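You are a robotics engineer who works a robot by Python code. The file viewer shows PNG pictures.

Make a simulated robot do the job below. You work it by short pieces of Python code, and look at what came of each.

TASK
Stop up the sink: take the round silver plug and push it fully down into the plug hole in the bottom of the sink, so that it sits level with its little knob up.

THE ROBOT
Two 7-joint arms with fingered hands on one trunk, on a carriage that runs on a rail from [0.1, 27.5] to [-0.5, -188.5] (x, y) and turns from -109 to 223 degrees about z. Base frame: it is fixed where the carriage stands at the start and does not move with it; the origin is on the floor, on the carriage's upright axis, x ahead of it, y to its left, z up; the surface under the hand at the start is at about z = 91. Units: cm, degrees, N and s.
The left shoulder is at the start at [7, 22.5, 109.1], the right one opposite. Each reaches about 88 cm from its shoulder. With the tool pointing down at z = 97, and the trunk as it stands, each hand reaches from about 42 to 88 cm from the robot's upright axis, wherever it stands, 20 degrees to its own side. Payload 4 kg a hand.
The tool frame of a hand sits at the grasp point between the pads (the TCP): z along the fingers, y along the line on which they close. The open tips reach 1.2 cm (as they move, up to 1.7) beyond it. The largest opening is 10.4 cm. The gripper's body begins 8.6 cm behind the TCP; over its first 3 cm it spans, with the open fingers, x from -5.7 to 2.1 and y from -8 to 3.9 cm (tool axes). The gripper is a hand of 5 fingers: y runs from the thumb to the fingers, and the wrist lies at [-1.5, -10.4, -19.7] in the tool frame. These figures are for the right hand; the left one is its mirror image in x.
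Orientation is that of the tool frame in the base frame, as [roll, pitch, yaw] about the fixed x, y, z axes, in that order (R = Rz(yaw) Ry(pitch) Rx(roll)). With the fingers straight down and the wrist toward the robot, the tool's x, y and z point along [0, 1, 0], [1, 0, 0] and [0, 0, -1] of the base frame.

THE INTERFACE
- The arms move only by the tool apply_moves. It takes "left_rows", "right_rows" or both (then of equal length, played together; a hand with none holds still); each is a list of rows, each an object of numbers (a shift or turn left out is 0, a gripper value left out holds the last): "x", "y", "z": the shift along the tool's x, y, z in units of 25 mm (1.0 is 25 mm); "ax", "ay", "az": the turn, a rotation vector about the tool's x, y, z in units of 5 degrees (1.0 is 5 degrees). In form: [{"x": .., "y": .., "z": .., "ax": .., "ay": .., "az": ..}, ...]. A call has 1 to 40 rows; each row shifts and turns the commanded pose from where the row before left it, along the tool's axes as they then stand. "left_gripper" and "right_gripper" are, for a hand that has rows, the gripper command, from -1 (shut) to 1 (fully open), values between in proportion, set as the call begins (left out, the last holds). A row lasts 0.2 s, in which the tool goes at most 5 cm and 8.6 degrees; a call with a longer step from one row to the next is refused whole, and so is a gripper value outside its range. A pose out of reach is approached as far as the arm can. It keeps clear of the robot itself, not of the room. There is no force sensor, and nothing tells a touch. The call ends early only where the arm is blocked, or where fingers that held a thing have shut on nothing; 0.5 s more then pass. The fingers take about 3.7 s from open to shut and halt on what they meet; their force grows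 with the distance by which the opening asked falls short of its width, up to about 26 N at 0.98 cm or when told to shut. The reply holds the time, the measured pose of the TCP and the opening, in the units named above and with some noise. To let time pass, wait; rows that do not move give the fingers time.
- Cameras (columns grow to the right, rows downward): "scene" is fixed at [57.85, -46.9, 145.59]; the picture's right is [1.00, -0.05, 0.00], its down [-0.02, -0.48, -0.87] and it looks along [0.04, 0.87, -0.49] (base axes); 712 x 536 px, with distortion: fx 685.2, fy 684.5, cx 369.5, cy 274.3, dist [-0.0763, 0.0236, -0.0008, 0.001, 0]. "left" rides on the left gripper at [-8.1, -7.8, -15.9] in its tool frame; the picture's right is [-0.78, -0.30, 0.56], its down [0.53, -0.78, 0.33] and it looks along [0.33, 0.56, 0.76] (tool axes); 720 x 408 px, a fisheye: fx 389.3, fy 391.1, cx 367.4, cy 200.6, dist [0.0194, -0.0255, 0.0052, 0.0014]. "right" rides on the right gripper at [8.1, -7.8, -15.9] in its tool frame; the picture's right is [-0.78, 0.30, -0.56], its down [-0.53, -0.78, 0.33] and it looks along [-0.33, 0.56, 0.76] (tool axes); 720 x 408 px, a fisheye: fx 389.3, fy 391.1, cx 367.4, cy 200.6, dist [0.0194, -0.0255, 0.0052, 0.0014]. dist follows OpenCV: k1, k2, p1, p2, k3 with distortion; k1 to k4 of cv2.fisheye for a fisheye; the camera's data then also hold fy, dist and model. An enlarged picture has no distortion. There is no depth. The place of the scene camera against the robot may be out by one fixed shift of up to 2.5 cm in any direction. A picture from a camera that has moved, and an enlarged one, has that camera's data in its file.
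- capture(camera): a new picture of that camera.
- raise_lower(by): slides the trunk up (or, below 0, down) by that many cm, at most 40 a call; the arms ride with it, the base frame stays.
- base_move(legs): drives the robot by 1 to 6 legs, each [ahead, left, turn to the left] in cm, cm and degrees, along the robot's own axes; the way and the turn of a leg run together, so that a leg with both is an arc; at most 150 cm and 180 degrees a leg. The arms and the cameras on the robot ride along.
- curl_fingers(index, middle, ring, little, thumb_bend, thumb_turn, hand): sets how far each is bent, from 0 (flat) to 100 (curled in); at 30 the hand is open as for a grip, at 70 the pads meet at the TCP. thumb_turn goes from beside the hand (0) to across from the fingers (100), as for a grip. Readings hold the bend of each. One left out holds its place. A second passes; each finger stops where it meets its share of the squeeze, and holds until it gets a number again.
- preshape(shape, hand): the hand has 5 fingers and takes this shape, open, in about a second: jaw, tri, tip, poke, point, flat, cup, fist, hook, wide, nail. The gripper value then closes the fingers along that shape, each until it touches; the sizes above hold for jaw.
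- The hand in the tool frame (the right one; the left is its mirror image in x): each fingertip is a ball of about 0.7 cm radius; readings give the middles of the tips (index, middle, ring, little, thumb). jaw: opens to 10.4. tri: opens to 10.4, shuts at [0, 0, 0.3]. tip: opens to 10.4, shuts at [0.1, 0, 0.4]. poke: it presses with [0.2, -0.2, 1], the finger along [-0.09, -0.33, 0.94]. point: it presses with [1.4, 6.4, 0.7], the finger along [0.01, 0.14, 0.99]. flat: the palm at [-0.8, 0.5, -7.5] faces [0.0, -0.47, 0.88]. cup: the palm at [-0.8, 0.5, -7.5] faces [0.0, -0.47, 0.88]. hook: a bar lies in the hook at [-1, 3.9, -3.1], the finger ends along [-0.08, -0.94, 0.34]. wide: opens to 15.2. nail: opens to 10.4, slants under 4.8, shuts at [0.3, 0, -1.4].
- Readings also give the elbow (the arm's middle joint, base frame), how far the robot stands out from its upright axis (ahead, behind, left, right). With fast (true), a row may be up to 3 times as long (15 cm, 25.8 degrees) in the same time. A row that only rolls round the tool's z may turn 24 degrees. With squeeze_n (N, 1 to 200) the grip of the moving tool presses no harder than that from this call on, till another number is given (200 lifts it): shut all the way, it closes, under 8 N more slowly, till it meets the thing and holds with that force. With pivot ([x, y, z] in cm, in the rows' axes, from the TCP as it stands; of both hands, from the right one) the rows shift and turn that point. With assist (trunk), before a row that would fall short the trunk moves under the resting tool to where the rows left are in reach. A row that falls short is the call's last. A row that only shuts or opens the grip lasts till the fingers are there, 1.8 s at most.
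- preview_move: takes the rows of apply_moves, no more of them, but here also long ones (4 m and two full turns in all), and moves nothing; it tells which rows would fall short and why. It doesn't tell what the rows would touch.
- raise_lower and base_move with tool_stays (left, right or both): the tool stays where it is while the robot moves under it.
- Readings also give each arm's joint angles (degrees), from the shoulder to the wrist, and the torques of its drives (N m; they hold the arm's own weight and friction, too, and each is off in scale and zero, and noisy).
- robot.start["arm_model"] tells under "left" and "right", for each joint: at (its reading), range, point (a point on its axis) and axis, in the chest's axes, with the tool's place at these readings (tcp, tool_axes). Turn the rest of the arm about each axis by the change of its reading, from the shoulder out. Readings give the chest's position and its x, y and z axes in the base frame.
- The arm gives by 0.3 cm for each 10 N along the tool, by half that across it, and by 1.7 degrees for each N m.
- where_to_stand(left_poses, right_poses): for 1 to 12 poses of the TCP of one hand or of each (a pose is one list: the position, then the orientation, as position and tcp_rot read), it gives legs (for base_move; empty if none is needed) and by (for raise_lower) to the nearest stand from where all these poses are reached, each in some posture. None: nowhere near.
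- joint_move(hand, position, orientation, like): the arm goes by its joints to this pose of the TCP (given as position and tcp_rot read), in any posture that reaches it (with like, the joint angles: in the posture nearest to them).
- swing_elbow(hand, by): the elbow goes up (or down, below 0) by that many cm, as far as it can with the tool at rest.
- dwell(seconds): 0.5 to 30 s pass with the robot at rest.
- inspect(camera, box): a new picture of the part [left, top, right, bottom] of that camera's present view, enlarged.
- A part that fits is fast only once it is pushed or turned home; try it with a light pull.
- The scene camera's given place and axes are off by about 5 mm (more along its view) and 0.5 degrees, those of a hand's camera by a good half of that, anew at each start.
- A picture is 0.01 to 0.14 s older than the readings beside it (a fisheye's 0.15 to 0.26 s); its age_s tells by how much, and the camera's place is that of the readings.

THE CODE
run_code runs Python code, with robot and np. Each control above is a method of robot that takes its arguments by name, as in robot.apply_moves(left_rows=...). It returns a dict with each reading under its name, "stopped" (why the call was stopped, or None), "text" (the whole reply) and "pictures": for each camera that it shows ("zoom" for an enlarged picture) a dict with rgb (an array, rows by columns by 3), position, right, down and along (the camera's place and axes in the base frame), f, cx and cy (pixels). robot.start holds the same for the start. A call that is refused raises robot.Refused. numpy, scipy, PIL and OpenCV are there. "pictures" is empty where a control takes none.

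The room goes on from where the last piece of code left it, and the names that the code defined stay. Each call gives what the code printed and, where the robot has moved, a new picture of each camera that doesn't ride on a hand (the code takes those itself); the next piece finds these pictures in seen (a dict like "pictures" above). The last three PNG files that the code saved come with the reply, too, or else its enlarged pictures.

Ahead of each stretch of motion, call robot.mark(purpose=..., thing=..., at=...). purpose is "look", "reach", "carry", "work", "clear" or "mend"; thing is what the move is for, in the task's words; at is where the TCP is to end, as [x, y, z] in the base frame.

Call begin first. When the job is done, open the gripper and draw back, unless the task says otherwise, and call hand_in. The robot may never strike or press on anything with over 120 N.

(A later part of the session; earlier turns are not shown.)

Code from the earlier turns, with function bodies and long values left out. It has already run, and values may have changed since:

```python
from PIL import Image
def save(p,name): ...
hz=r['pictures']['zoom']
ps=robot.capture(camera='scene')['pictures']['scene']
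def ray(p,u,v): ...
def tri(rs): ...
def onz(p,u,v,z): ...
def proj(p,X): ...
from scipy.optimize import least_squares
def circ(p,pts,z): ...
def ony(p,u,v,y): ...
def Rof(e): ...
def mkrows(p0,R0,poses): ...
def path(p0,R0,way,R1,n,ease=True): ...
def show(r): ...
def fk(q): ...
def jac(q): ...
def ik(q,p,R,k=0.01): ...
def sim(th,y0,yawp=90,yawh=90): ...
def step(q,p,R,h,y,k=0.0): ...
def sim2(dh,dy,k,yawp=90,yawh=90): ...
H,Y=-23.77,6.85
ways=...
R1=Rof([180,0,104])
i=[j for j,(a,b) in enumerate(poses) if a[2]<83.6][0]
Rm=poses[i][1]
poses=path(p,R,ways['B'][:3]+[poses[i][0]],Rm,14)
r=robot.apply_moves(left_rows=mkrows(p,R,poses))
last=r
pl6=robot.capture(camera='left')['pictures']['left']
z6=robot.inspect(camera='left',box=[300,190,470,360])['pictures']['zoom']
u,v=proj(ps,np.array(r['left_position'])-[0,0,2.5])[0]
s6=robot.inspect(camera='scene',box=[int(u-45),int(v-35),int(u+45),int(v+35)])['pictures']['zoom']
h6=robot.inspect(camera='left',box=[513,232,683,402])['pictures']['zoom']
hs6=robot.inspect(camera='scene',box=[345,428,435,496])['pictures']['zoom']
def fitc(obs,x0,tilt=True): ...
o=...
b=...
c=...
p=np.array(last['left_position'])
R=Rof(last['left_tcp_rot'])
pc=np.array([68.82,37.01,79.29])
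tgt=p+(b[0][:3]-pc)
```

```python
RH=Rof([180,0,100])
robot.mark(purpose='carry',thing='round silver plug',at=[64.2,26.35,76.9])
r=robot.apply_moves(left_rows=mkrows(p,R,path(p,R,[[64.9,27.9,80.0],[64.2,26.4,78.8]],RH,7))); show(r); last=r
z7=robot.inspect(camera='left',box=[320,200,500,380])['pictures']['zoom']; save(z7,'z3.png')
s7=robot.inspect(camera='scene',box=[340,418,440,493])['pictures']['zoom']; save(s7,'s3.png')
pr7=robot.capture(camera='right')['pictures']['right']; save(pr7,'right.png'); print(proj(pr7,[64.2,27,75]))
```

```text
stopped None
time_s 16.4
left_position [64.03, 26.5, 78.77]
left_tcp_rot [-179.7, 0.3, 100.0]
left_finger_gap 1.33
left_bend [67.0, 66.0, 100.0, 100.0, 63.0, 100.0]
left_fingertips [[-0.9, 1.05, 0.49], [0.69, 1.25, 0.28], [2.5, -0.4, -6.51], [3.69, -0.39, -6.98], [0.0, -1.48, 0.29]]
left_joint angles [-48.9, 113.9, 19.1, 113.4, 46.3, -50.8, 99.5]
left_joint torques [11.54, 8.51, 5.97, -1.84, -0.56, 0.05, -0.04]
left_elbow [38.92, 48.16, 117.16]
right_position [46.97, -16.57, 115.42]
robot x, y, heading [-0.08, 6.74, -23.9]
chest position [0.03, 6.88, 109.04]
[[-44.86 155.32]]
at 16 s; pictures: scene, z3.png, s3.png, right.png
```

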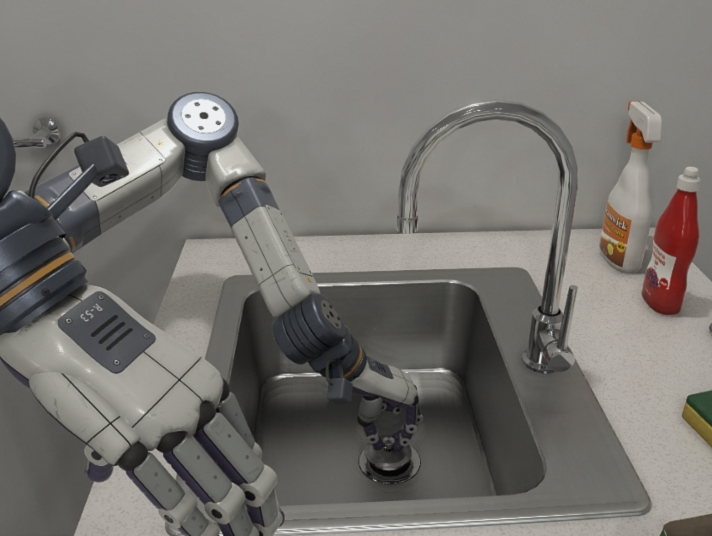

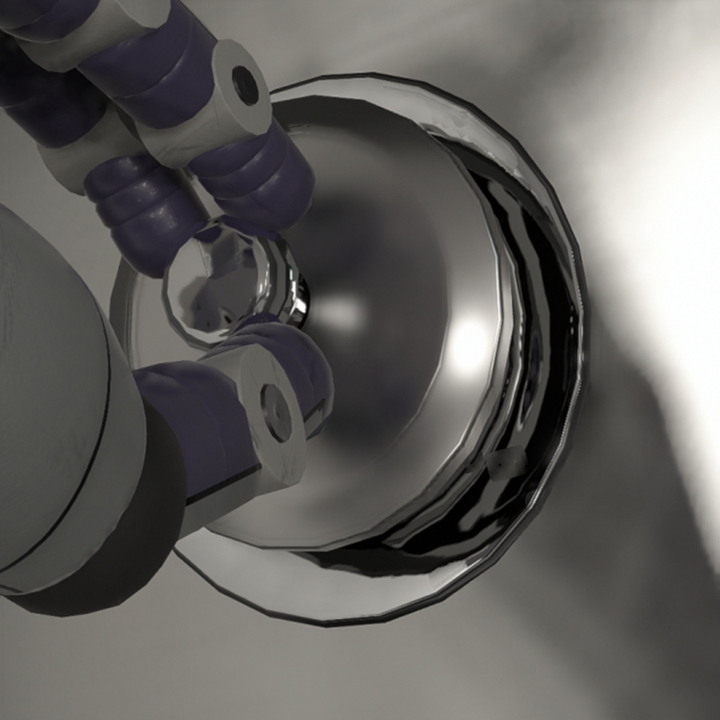

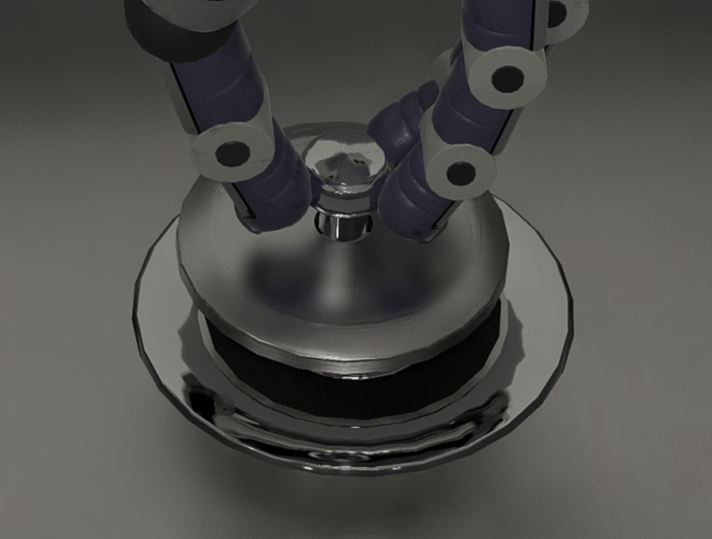

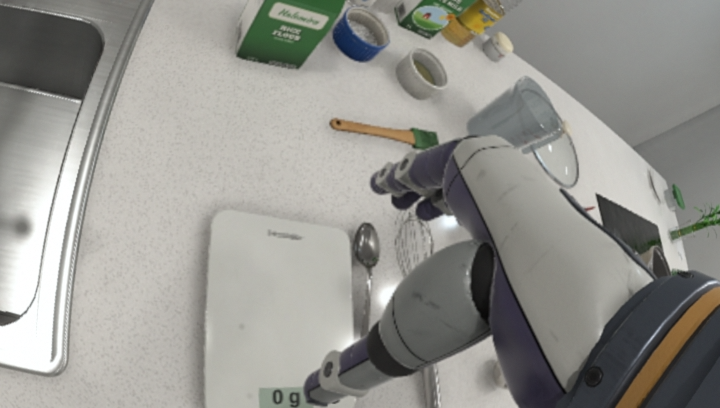

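```python
PZ=[(312,96),(367,100),(415,123),(460,167),(499,260),(496,345),(463,435),(378,524),(283,546),(235,541),(109,320),(123,260)]
PS=[(178,237),(200,178),(325,122),(493,195),(508,245),(485,305),(420,347),(345,359),(275,347),(205,300)]
HZ=[(275,92),(320,76),(372,73),(425,84),(475,108),(550,188),(586,315),(575,410),(535,505),(440,598),(385,620),(328,625),(270,612),(215,585)]
HS=[(134,315),(150,255),(175,220),(530,225),(565,280),(571,325),(540,395),(440,458),(355,470),(265,456),(170,395)]
A=fitc([(z7,PZ),(s7,PS)],[64,27,75,3.4]);B=fitc([(z7,HZ),(s7,HS)],[64,27,73,4.6]);print(A,B,B[0]-A[0],sep='\n')
A=fitc([(z7,PZ),(s7,PS)],[64,27,75,3.4],False);B=fitc([(z7,HZ),(s7,HS)],[64,27,73,4.6],False);print(A,B,B[0]-A[0],sep='\n')
print(circ(z7,PZ,A[0][2]),circ(s7,PS,A[0][2]));print(circ(z7,HZ,B[0][2]),circ(s7,HS,B[0][2]))
print('knob',tri([ray(z7,214,283),ray(s7,346,156)]))
```

```text
(array([64.32, 27.23, 74.87,  3.54]), array([-1.25,  0.34]), np.float64(0.11908404609305039))
(array([64.57, 27.92, 72.14,  4.77]), array([-0.55,  3.39]), np.float64(0.1228481735471645))
[ 0.24  0.69 -2.72  1.23]
(array([64.32, 27.21, 74.89,  3.54]), array([0., 0.]), np.float64(0.12051302294839045))
(array([64.55, 27.82, 72.38,  4.7 ]), array([0., 0.]), np.float64(0.13410033749824074))
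[ 0.23  0.61 -2.51  1.16]
(array([64.35, 27.31,  3.65]), np.float64(0.062065727718720876)) (array([64.3 , 27.08,  3.4 ]), np.float64(0.04369515885891495))
(array([64.58, 28.01,  4.85]), np.float64(0.04729056393441233)) (array([64.57, 27.66,  4.54]), np.float64(0.036799012246152785))
knob (array([64.42, 27.48, 76.8 ]), [0.08492443059692434, 0.08492443059693858])
at 16 s; pictures: none, as the robot has not moved
```

```python
p=np.array(last['left_position']);R=Rof(last['left_tcp_rot'])
robot.mark(purpose='carry',thing='round silver plug',at=[64.28,27.1,76.8])
poses=[(p+np.array(d),R) for d in [(0.1,0.25,-0.3),(0.21,0.52,-0.8),(0.25,0.6,-1.3),(0.25,0.6,-1.7),(0.25,0.6,-1.95)]]
r=robot.apply_moves(left_rows=mkrows(p,R,poses)); show(r); last=r
def look():
    z=robot.inspect(camera='left',box=[305,195,485,375])['pictures']['zoom']; save(z,'z3.png')
    s=robot.inspect(camera='scene',box=[340,418,440,493])['pictures']['zoom']; save(s,'s3.png')
    return z,s
z8,s8=look()
```

```text
stopped None
time_s 17.9
left_position [64.53, 27.09, 76.91]
left_tcp_rot [179.8, 0.4, 100.5]
left_finger_gap 1.28
left_bend [67.0, 66.0, 100.0, 100.0, 64.0, 100.0]
left_fingertips [[-0.9, 1.05, 0.49], [0.95, 1.15, 0.37], [2.5, -0.4, -6.51], [3.69, -0.39, -6.98], [-0.08, -1.61, 0.25]]
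left_joint angles [-53.3, 114.1, 19.9, 111.7, 42.6, -49.1, 102.9]
left_joint torques [11.86, 7.41, 6.15, -1.01, -0.67, -0.17, -0.07]
left_elbow [39.43, 47.52, 116.32]
right_position [46.98, -16.59, 115.41]
robot x, y, heading [-0.08, 6.74, -23.9]
chest position [0.04, 6.87, 109.04]
at 18 s; pictures: scene, z3.png, s3.png
```

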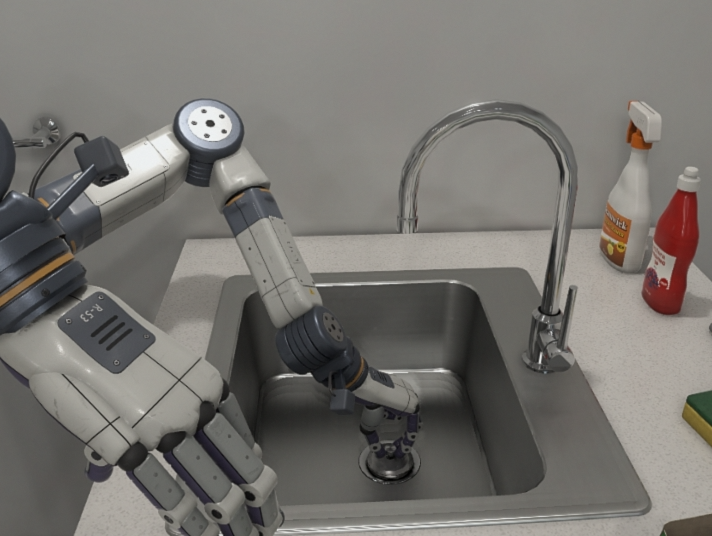

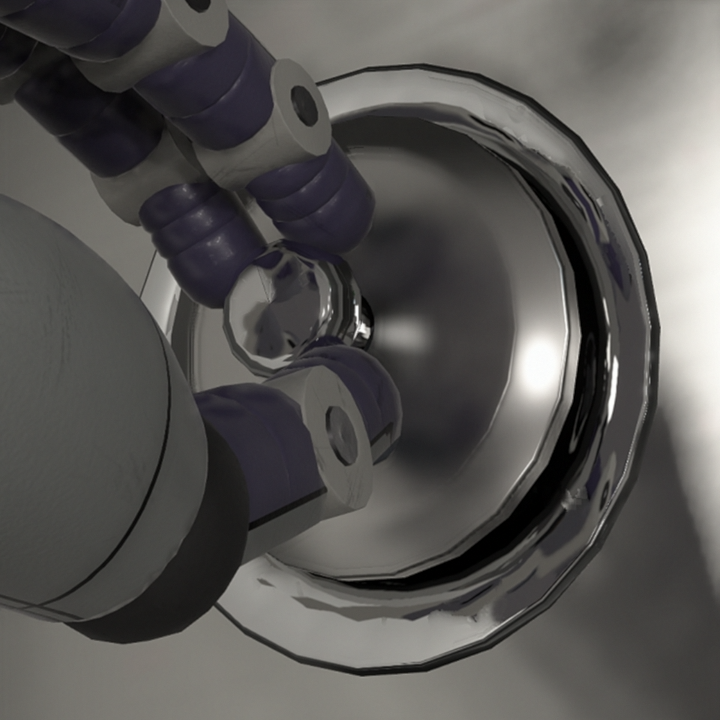

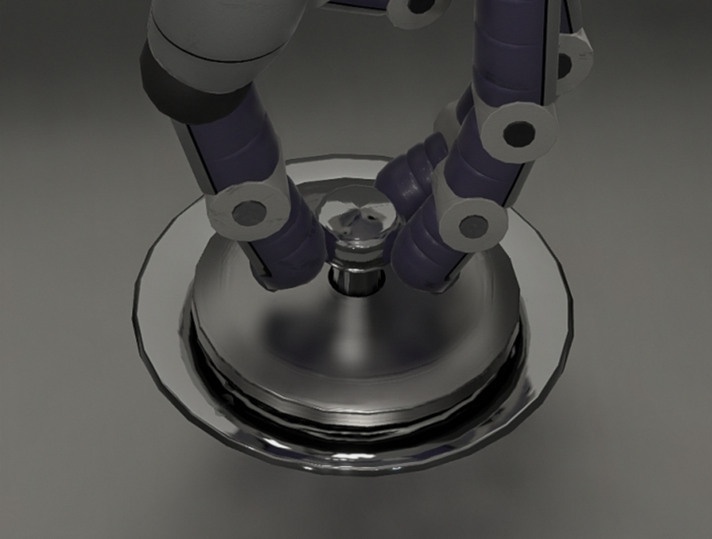

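```python
def byradius(p_,pts,rad):
    c,_=circ(p_,pts,74);o=np.array(p_['position']);return o+(np.array([c[0],c[1],74])-o)*rad/c[2]
PZ=[(375,114),(430,119),(482,143),(527,187),(563,280),(564,365),(530,460),(447,552),(350,577),(295,570),(171,345),(181,290)]
HZ=[(317,85),(362,70),(420,66),(478,76),(532,104),(612,188),(653,327),(640,432),(597,542),(492,642),(428,666),(362,672),(300,660),(243,627),(150,268)]
PS=[(192,298),(214,238),(505,255),(521,303),(497,360),(432,401),(360,413),(285,402),(220,357)]
a=byradius(z8,PZ,3.40);b=byradius(z8,HZ,4.54);print(a,b,b-a)
print(circ(s8,PS,a[2]-1.3),circ(s8,HS,b[2]-1.3))
```

```text
[64.06 27.14 74.16] [64.02 27.35 73.5 ] [-0.05  0.21 -0.67]
(array([64.63, 27.54,  3.39]), np.float64(0.04334199496968871)) (array([64.59, 27.84,  4.55]), np.float64(0.036889166863282696))
at 18 s; pictures: none, as the robot has not moved
```

```python
p=np.array(last['left_position']);R=Rof(last['left_tcp_rot'])
robot.mark(purpose='work',thing='round silver plug',at=[64.48,27.3,76.1])
poses=[(p+np.array(d),R) for d in [(-0.05,0.2,-0.1),(-0.05,0.22,-0.35),(-0.05,0.22,-0.6),(-0.05,0.22,-0.75)]]
r=robot.apply_moves(left_rows=mkrows(p,R,poses)); show(r); last=r
z9,s9=look()
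```

```text
stopped None
time_s 19.0
left_position [64.35, 27.3, 76.45]
left_tcp_rot [179.7, 0.4, 100.4]
left_finger_gap 1.27
left_bend [67.0, 66.0, 100.0, 100.0, 64.0, 100.0]
left_fingertips [[-0.83, 1.07, 0.38], [0.91, 1.28, 0.41], [2.5, -0.4, -6.51], [3.69, -0.39, -6.98], [0.02, -1.61, 0.36]]
left_joint angles [-54.1, 113.8, 19.9, 111.4, 41.4, -48.7, 103.4]
left_joint torques [8.63, 7.45, 4.76, -1.12, -0.31, 0.29, 0.03]
left_elbow [39.63, 47.6, 115.92]
right_position [46.89, -16.58, 115.39]
robot x, y, heading [-0.08, 6.74, -23.9]
chest position [-0.12, 6.85, 109.09]
at 19 s; pictures: scene, z3.png, s3.png
```

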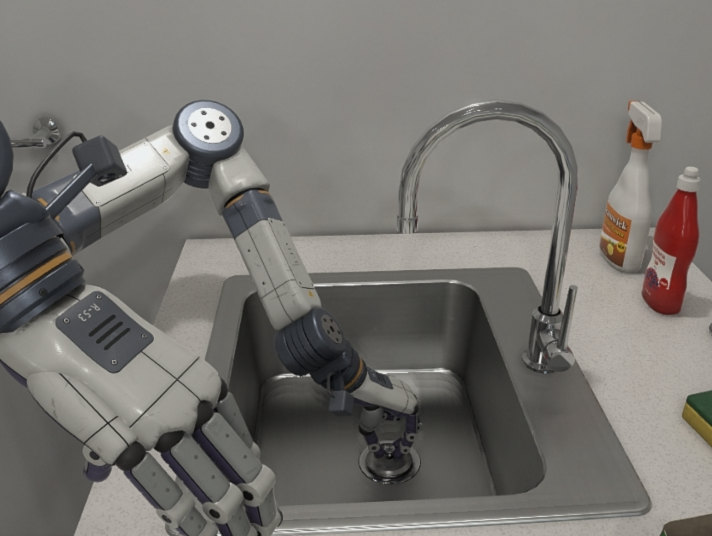

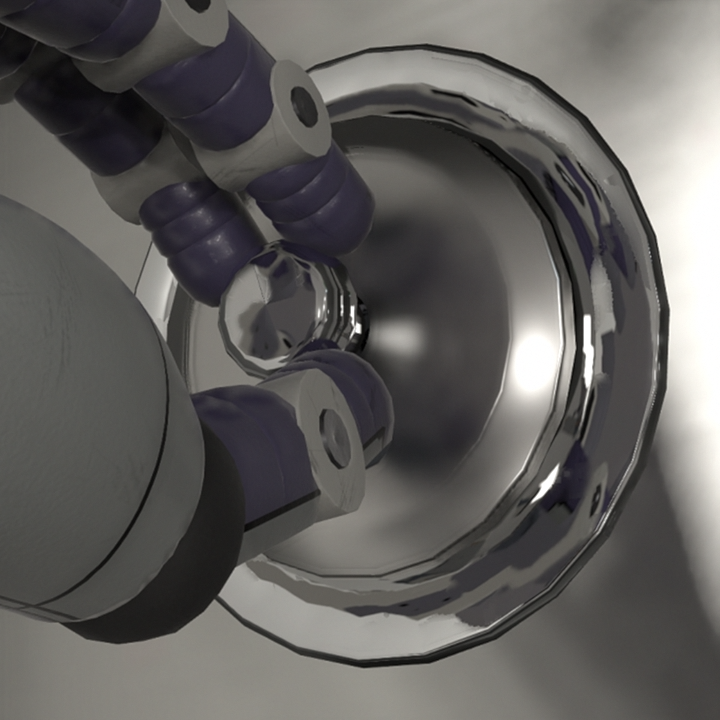

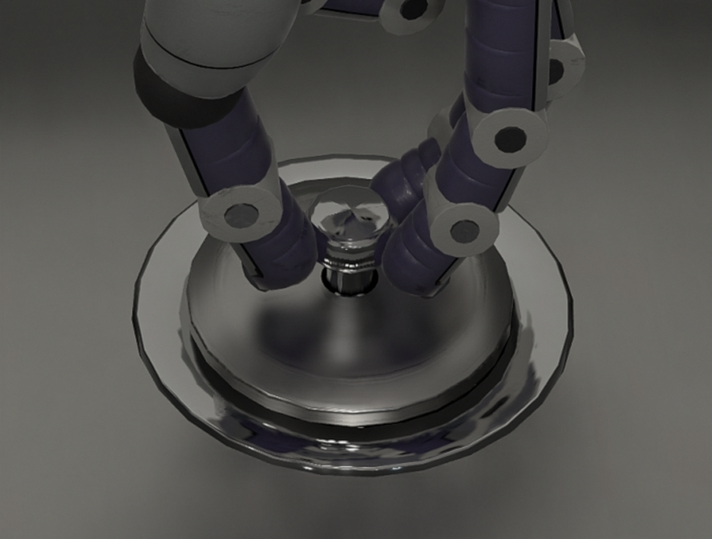

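```python
PZ=[(372,114),(428,119),(480,143),(524,187),(559,280),(559,365),(527,460),(443,552),(350,577),(293,569),(168,335),(178,285)]
HZ=[(310,68),(362,49),(420,45),(480,56),(535,84),(617,168),(661,311),(648,418),(604,530),(497,633),(430,659),(363,665),(300,653),(243,621),(143,262)]
PS=[(188,300),(210,240),(497,255),(514,305),(490,362),(426,402),(355,414),(280,403),(215,358)]
a=byradius(z9,PZ,3.40);b=byradius(z9,HZ,4.54);print(a,b,b-a)
print(circ(s9,PS,a[2]-1.3),circ(s9,HS,b[2]-1.3))
print(fitc([(z9,PZ),(s9,PS)],[64,27,73,3.4]),fitc([(z9,HZ),(s9,HS)],[64,27,73,3.4]))
sb9=robot.inspect(camera='scene',box=[355,438,425,490])['pictures']['zoom']; 
def gam(p_,n,g=0.6): Image.fromarray((255*(p_['rgb']/255.)**g).astype('uint8')).save(n)
gam(sb9,'a.png')
zb9=robot.inspect(camera='left',box=[400,270,480,350])['pictures']['zoom']; gam(zb9,'b.png')
```

```text
[64.   27.36 73.9 ] [63.99 27.23 73.72] [-0.01 -0.13 -0.18]
(array([64.53, 27.76,  3.37]), np.float64(0.04070579116625295)) (array([64.57, 27.61,  4.54]), np.float64(0.03677672186298686))
(array([64.49, 27.99, 72.57,  3.54]), array([-0.94, -0.33]), np.float64(0.12020608946072366)) (array([64.48, 27.85, 72.28,  4.76]), array([-1.8,  1.7]), np.float64(0.14944890920317006))
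at 19 s; pictures: a.png, b.png
```

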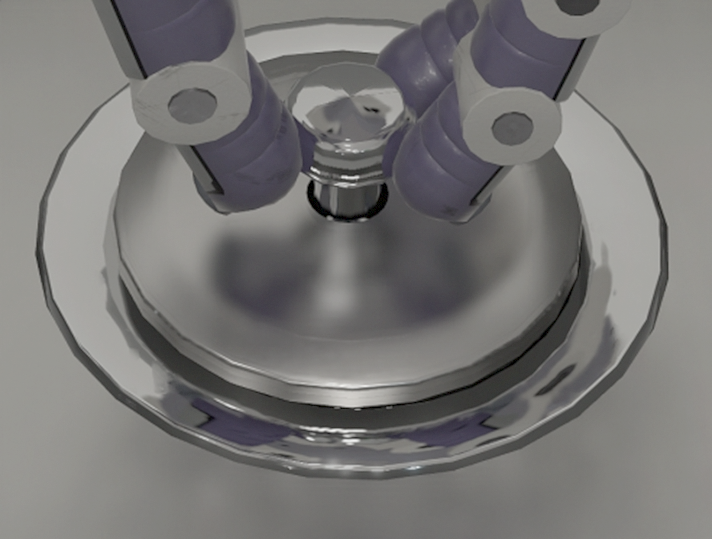

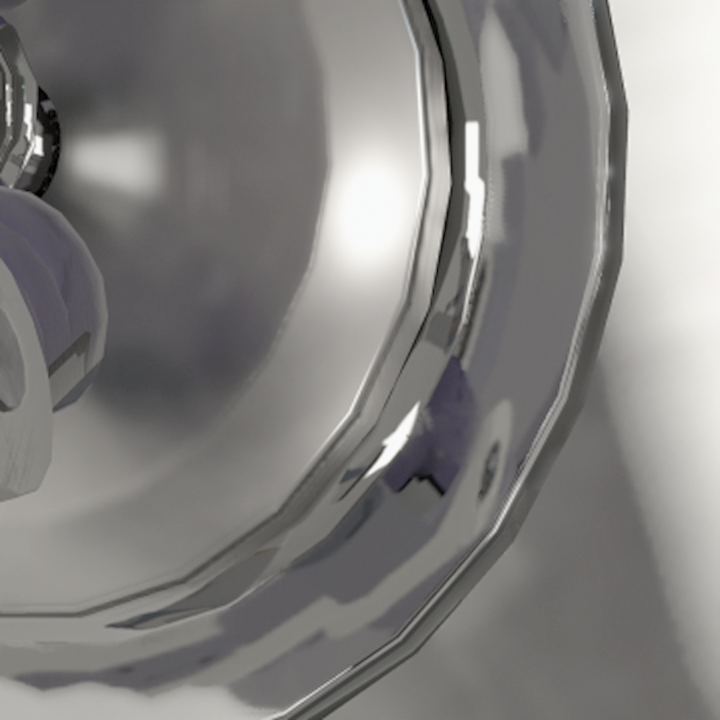

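```python
p=np.array(last['left_position']);R=Rof(last['left_tcp_rot'])
robot.mark(purpose='work',thing='round silver plug',at=[64.35,27.25,75.8])
poses=[(p+np.array(d),R) for d in [(0,-0.04,-0.25),(0,-0.07,-0.5),(0,-0.07,-0.7),(0,-0.07,-0.7)]]
r=robot.apply_moves(left_rows=mkrows(p,R,poses)); show(r); last=r
z10,s10=look()
sb10=robot.inspect(camera='scene',box=[355,438,425,490])['pictures']['zoom']; gam(sb10,'a.png')
```

```text
stopped None
time_s 20.2
left_position [64.31, 27.14, 75.87]
left_tcp_rot [179.8, 0.5, 100.4]
left_finger_gap 1.28
left_bend [68.0, 66.0, 100.0, 100.0, 64.0, 100.0]
left_fingertips [[-0.83, 1.07, 0.38], [0.91, 1.28, 0.41], [2.5, -0.4, -6.51], [3.69, -0.39, -6.98], [0.12, -1.52, 0.19]]
left_joint angles [-55.4, 114.2, 20.4, 111.1, 40.8, -48.4, 104.4]
left_joint torques [8.44, 7.57, 4.13, -0.75, -0.22, 0.29, -0.05]
left_elbow [39.91, 47.42, 115.74]
right_position [46.88, -16.61, 115.36]
robot x, y, heading [-0.08, 6.74, -23.9]
chest position [-0.13, 6.84, 109.07]
at 20 s; pictures: scene, z3.png, s3.png, a.png
```

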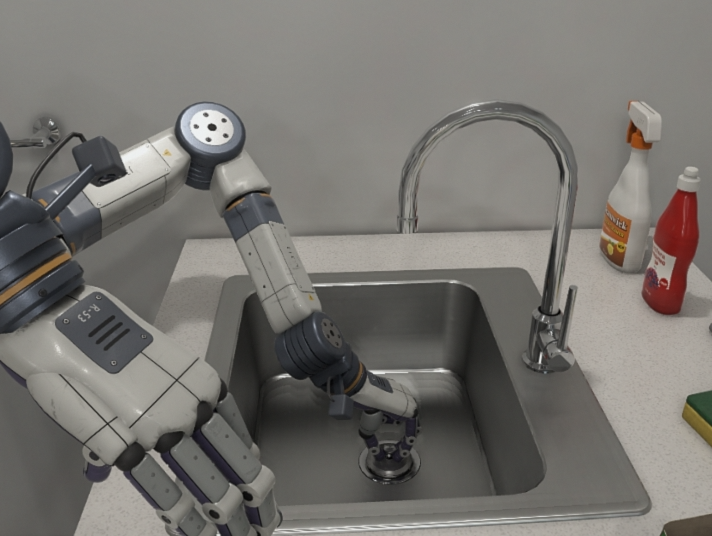

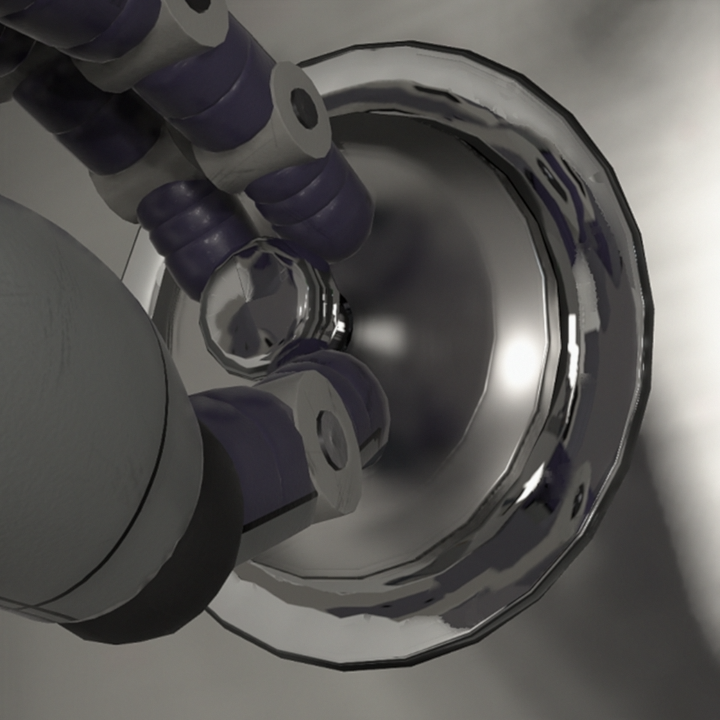

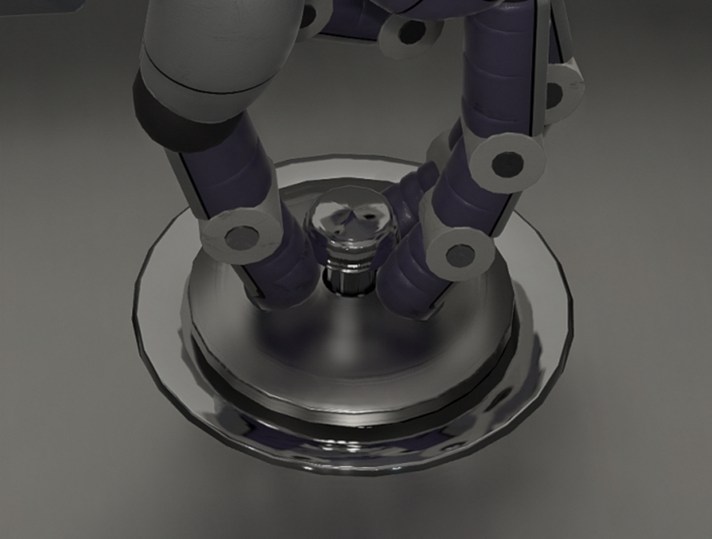

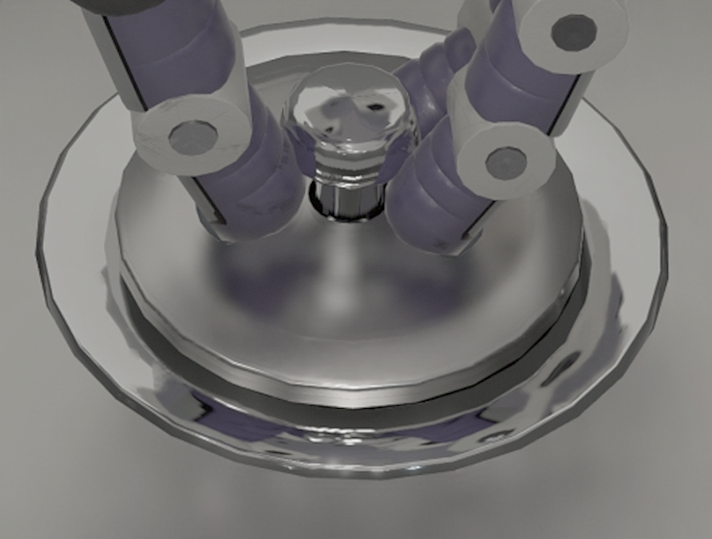

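```python
p=np.array(last['left_position']);R=Rof(last['left_tcp_rot'])
robot.mark(purpose='work',thing='round silver plug',at=[64.3,27.15,75.5])
poses=[(p+np.array(d),R) for d in [(0,0,-0.25),(0,0,-0.5),(0,0,-0.65)]]
r=robot.apply_moves(left_rows=mkrows(p,R,poses)); show(r); last=r
z11,s11=look()
sb11=robot.inspect(camera='scene',box=[355,438,425,490])['pictures']['zoom']; gam(sb11,'a.png')
J=jac(np.array(r['left_joint angles']));t0=np.array([11.7,8.0,6.05,-1.4,-0.6,-0.05,-0.05])
print('force',np.linalg.lstsq(J[:3].T,np.array(r['left_joint torques'])-t0,rcond=None)[0])
```

```text
stopped None
time_s 21.0
left_position [64.33, 27.13, 75.84]
left_tcp_rot [179.8, 0.6, 100.4]
left_finger_gap 1.34
left_bend [69.0, 66.0, 100.0, 100.0, 63.0, 100.0]
left_fingertips [[-0.85, 0.92, 0.31], [0.91, 1.28, 0.41], [2.5, -0.4, -6.51], [3.69, -0.39, -6.98], [0.12, -1.52, 0.19]]
left_joint angles [-55.9, 114.4, 20.5, 110.6, 40.8, -47.9, 104.5]
left_joint torques [3.22, 5.63, 1.09, 0.51, 0.27, 0.74, 0.05]
left_elbow [39.84, 47.44, 115.65]
right_position [46.71, -16.6, 115.51]
robot x, y, heading [-0.08, 6.74, -23.9]
chest position [-0.27, 6.73, 109.23]
force [  2.8   -1.9  -21.04]
at 21 s; pictures: scene, z3.png, s3.png, a.png
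```

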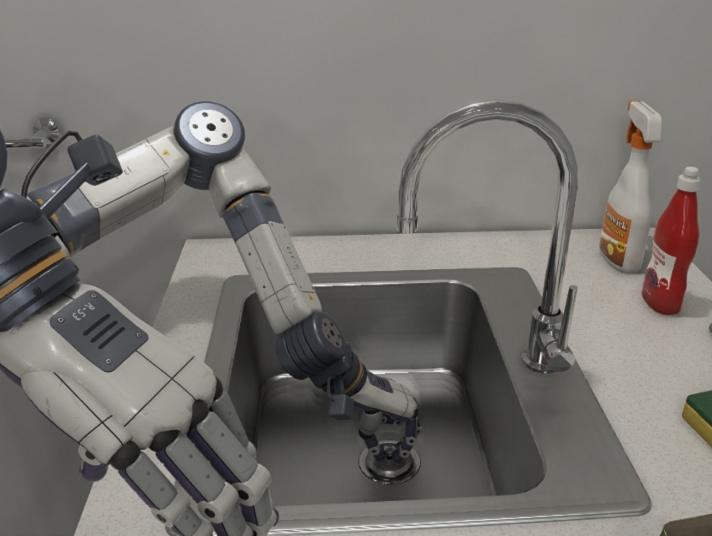

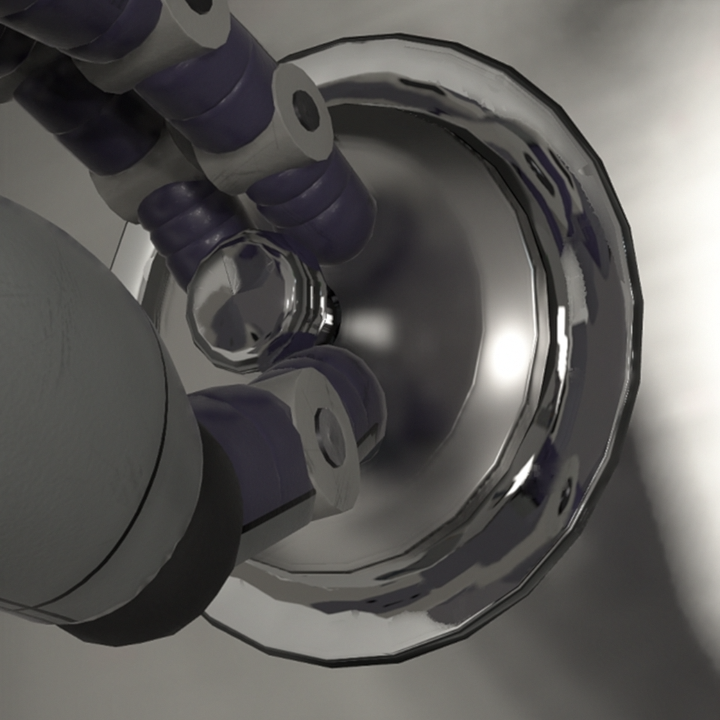

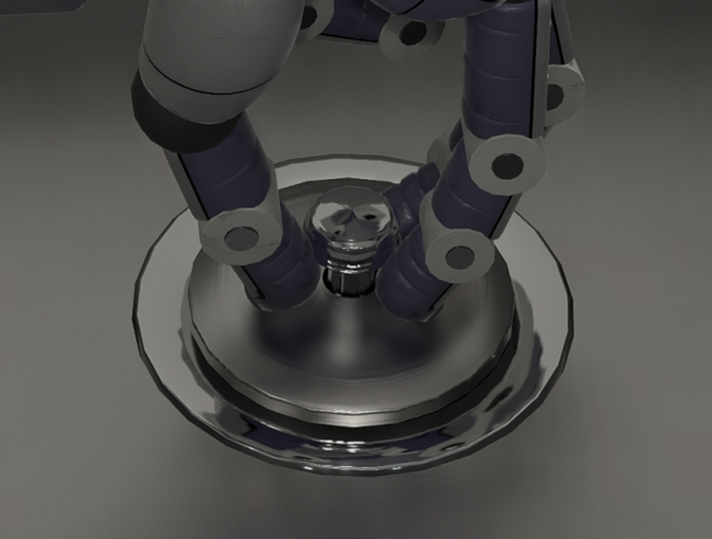

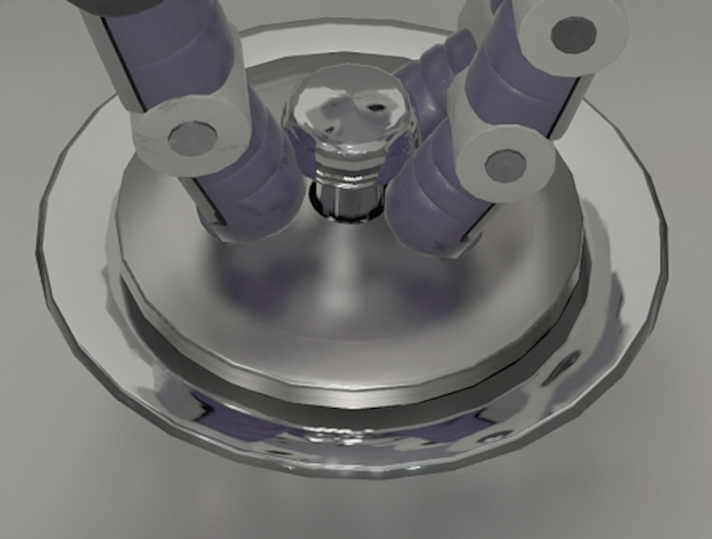

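```python
p=np.array(last['left_position']);R=Rof(last['left_tcp_rot'])
robot.mark(purpose='work',thing='round silver plug',at=[64.33,27.15,76.3])
poses=[(p+np.array(d),R) for d in [(0,0,0.35),(0,0,0.75),(0,0,1.05),(0,0,1.3),(0,0,1.5)]]
r=robot.apply_moves(left_rows=mkrows(p,R,poses),squeeze_n=2.5); show(r); last=r
z12,s12=look()
sb12=robot.inspect(camera='scene',box=[355,438,425,490])['pictures']['zoom']; gam(sb12,'a.png')
J=jac(np.array(r['left_joint angles']))
print('force',np.linalg.lstsq(J[:3].T,np.array(r['left_joint torques'])-t0,rcond=None)[0])
```

```text
stopped None
time_s 22.4
left_position [64.37, 27.27, 76.33]
left_tcp_rot [179.7, 0.3, 100.5]
left_finger_gap 1.34
left_bend [67.0, 65.0, 99.0, 100.0, 63.0, 100.0]
left_fingertips [[-0.9, 1.1, 0.44], [0.91, 1.28, 0.41], [2.59, -0.58, -6.14], [3.58, -0.68, -6.73], [-0.04, -1.6, 0.31]]
left_joint angles [-53.9, 113.8, 19.9, 111.5, 41.7, -48.8, 103.2]
left_joint torques [10.91, 7.47, 5.77, -1.48, -0.71, -0.12, 0.01]
left_elbow [39.48, 47.85, 115.68]
right_position [47.05, -16.57, 115.37]
robot x, y, heading [-0.08, 6.74, -23.9]
chest position [0.09, 6.73, 109.15]
force [ 0.55  0.35 -1.96]
at 22 s; pictures: scene, z3.png, s3.png, a.png
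```

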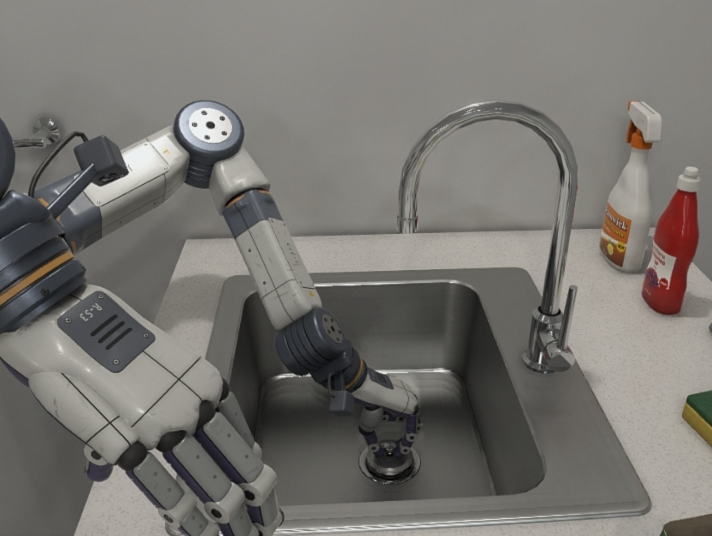

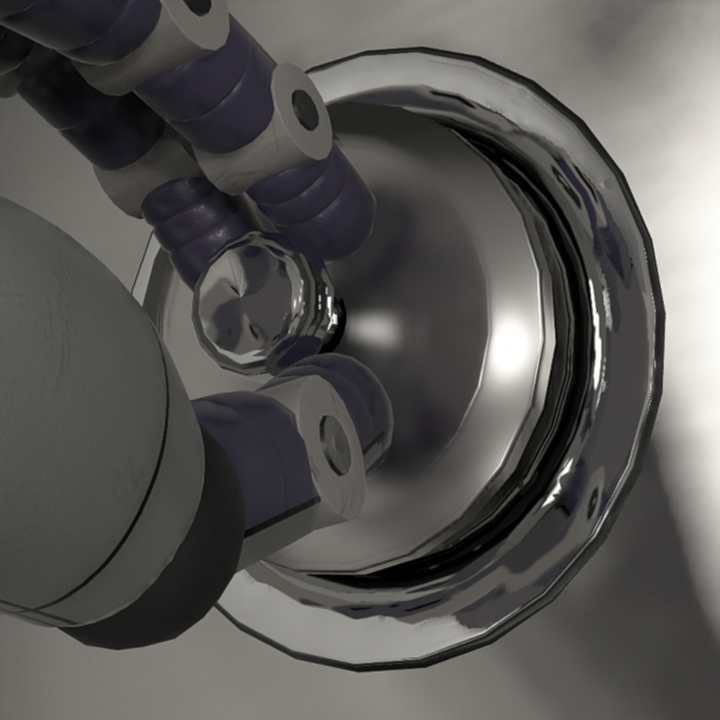

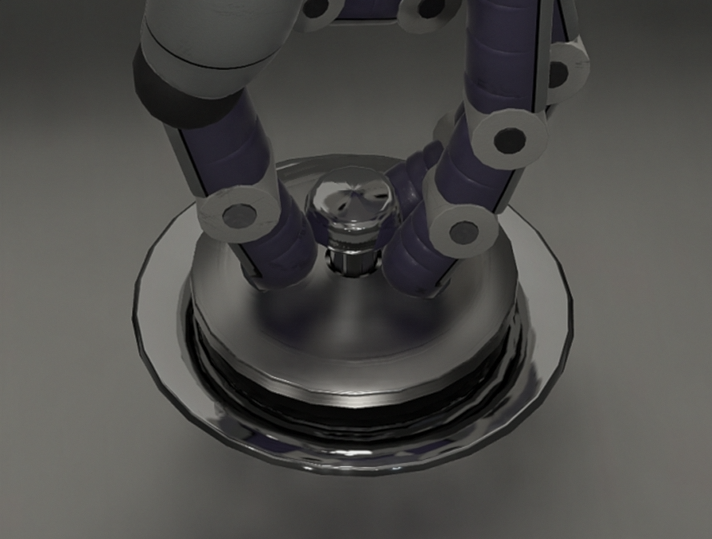

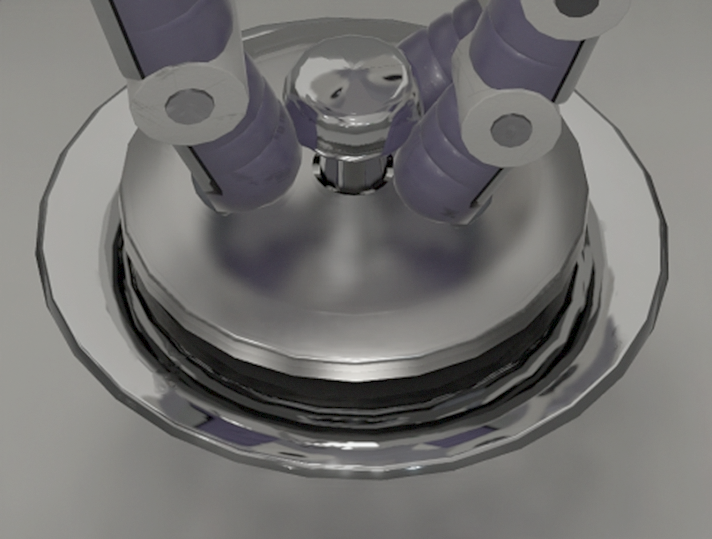

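```python
def up(p_,n,box,k=2,g=0.6):
    im=Image.fromarray((255*(p_['rgb']/255.)**g).astype('uint8')).crop(box);im.resize((im.width*k,im.height*k),Image.BICUBIC).save(n)
up(z11,'a.png',(100,20,680,690));up(sb11,'b.png',(0,0,712,500));up(hz,'c.png',(0,0,712,530))
```

```text
at 22 s; pictures: a.png, b.png, c.png
```

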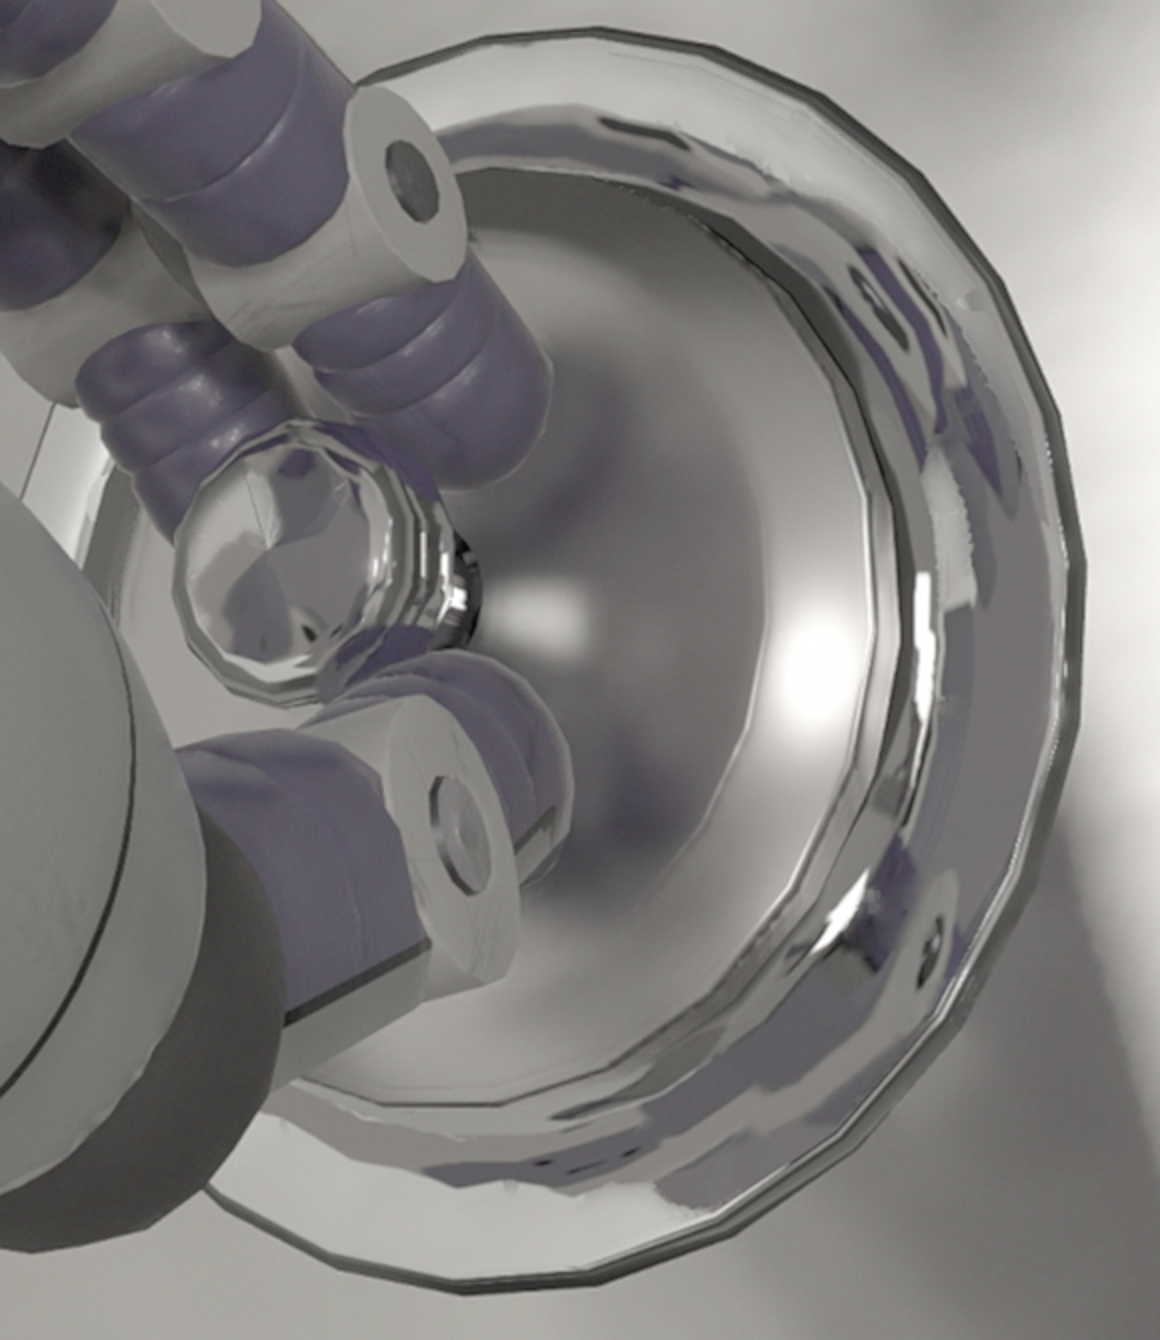

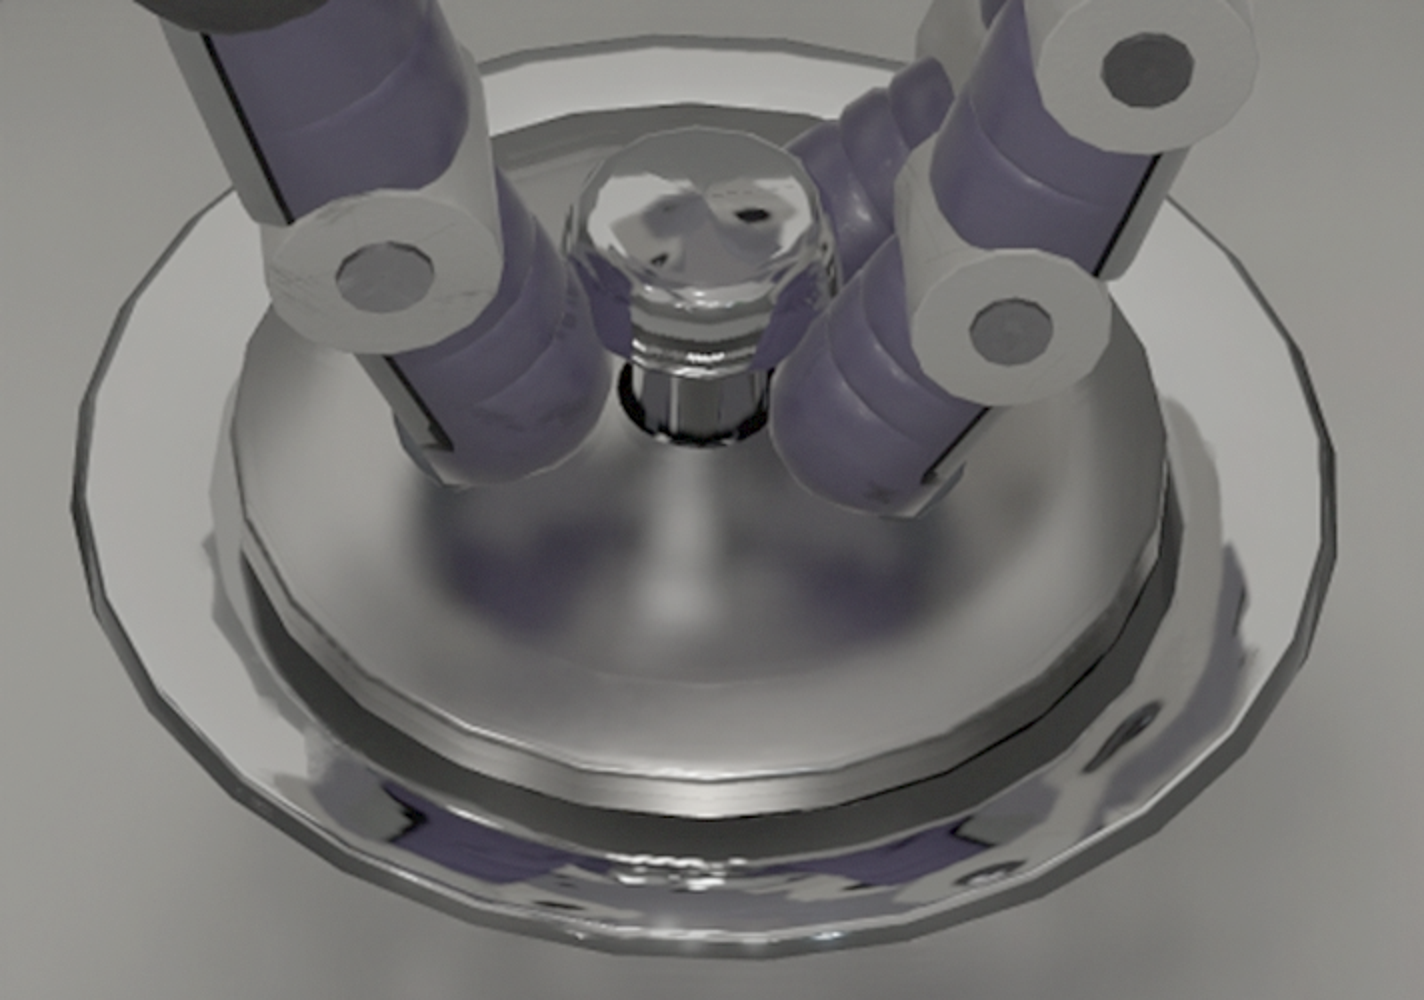

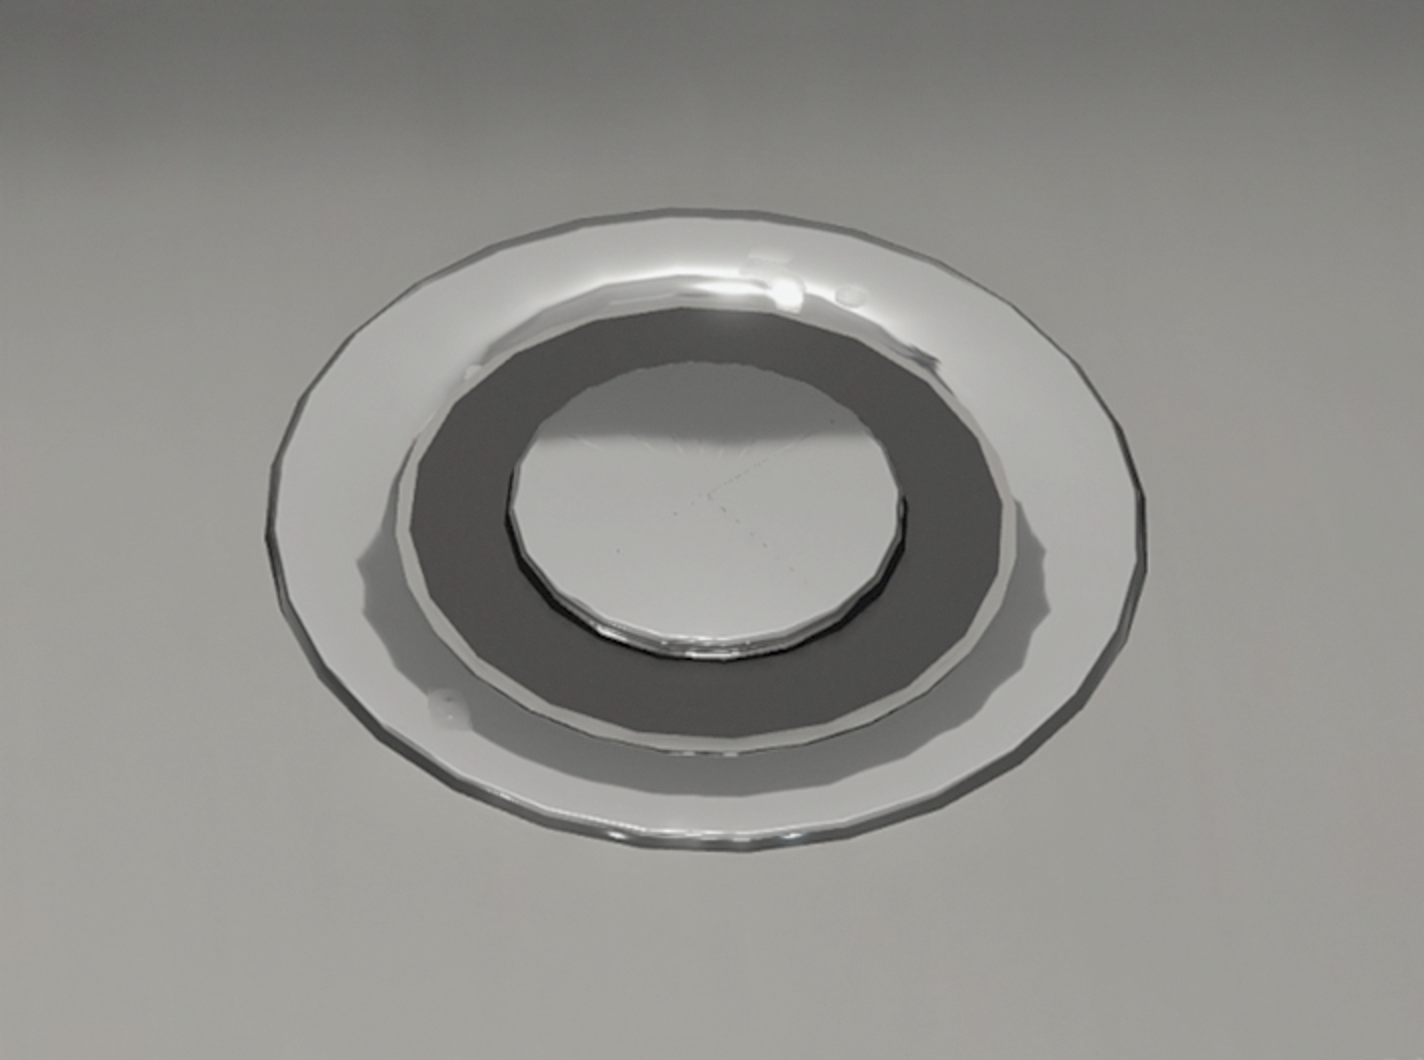

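```python
cz=lambda L:[(100+x/2,20+y/2) for x,y in L]; cs=lambda L:[(x/2,y/2) for x,y in L]
FZ=cz([(365,87),(477,49),(590,38),(705,56),(810,104),(910,184),(985,286),(1042,410),(1066,560),(1062,712),(1016,870),(940,1015),(838,1136),(718,1222),(590,1270),(460,1279),(330,1255),(212,1185),(54,406),(21,497)])
PZ=cz([(490,167),(600,175),(700,220),(778,285),(835,380),(868,500),(872,635),(850,770),(795,890),(715,992),(610,1062),(495,1097),(385,1099),(113,465),(85,560)])
FS=cs([(540,62),(655,47),(778,49),(895,68),(1235,265),(1292,355),(1322,455),(1322,552),(1292,650),(1232,742),(1145,820),(1030,880),(900,920),(762,936),(620,930),(485,902),(355,850),(245,780),(162,692),(105,595),(84,500),(92,405),(125,315),(185,230)])
PS=cs([(580,113),(690,102),(800,115),(1143,350),(1166,440),(1158,530),(1118,615),(1045,690),(945,745),(828,775),(705,780),(580,765),(465,728),(365,672),(290,598),(245,515),(232,430),(248,345)])
fz=circ(z11,FZ,73.7);fs=circ(sb11,FS,72.6);print(fz,fs)
for dz in (0.1,0.2,0.3,0.4,0.5):
    a=circ(z11,PZ,73.7+dz);b=circ(sb11,PS,72.6+dz)
    print(dz,np.round(a[0][:2]-fz[0][:2],3),np.round(b[0][:2]-fs[0][:2],3),round(a[0][2]/fz[0][2],4),round(b[0][2]/fs[0][2],4),round(a[1],3),round(b[1],3))
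for dz in (2.0,2.2,2.4,2.6):
    print(dz,onz(z11,*cz([(268,553)])[0],73.7+dz)[:2]-fz[0][:2],onz(sb11,700/2,200/2,72.6+dz)[:2]-fs[0][:2])
```

```text
(array([64.04, 27.3 ,  4.5 ]), np.float64(0.03577741470707174)) (array([64.56, 27.42,  4.5 ]), np.float64(0.06616059989315204))
0.1 [0.07 0.17] [-0.   0.3] 0.761 0.7607 0.039 0.054
0.2 [0.04 0.11] [-0.01  0.2 ] 0.7568 0.7596 0.039 0.054
0.3 [-0.    0.06] [-0.02  0.09] 0.7526 0.7586 0.038 0.054
0.4 [-0.04  0.01] [-0.03 -0.01] 0.7484 0.7575 0.038 0.054
0.5 [-0.07 -0.05] [-0.04 -0.11] 0.7442 0.7565 0.038 0.054
2.0 [0.18 0.42] [-0.01  0.69]
2.2 [0.1 0.3] [-0.03  0.48]
2.4 [0.02 0.18] [-0.05  0.27]
2.6 [-0.06  0.06] [-0.07  0.06]
at 22 s; pictures: none, as the robot has not moved
```

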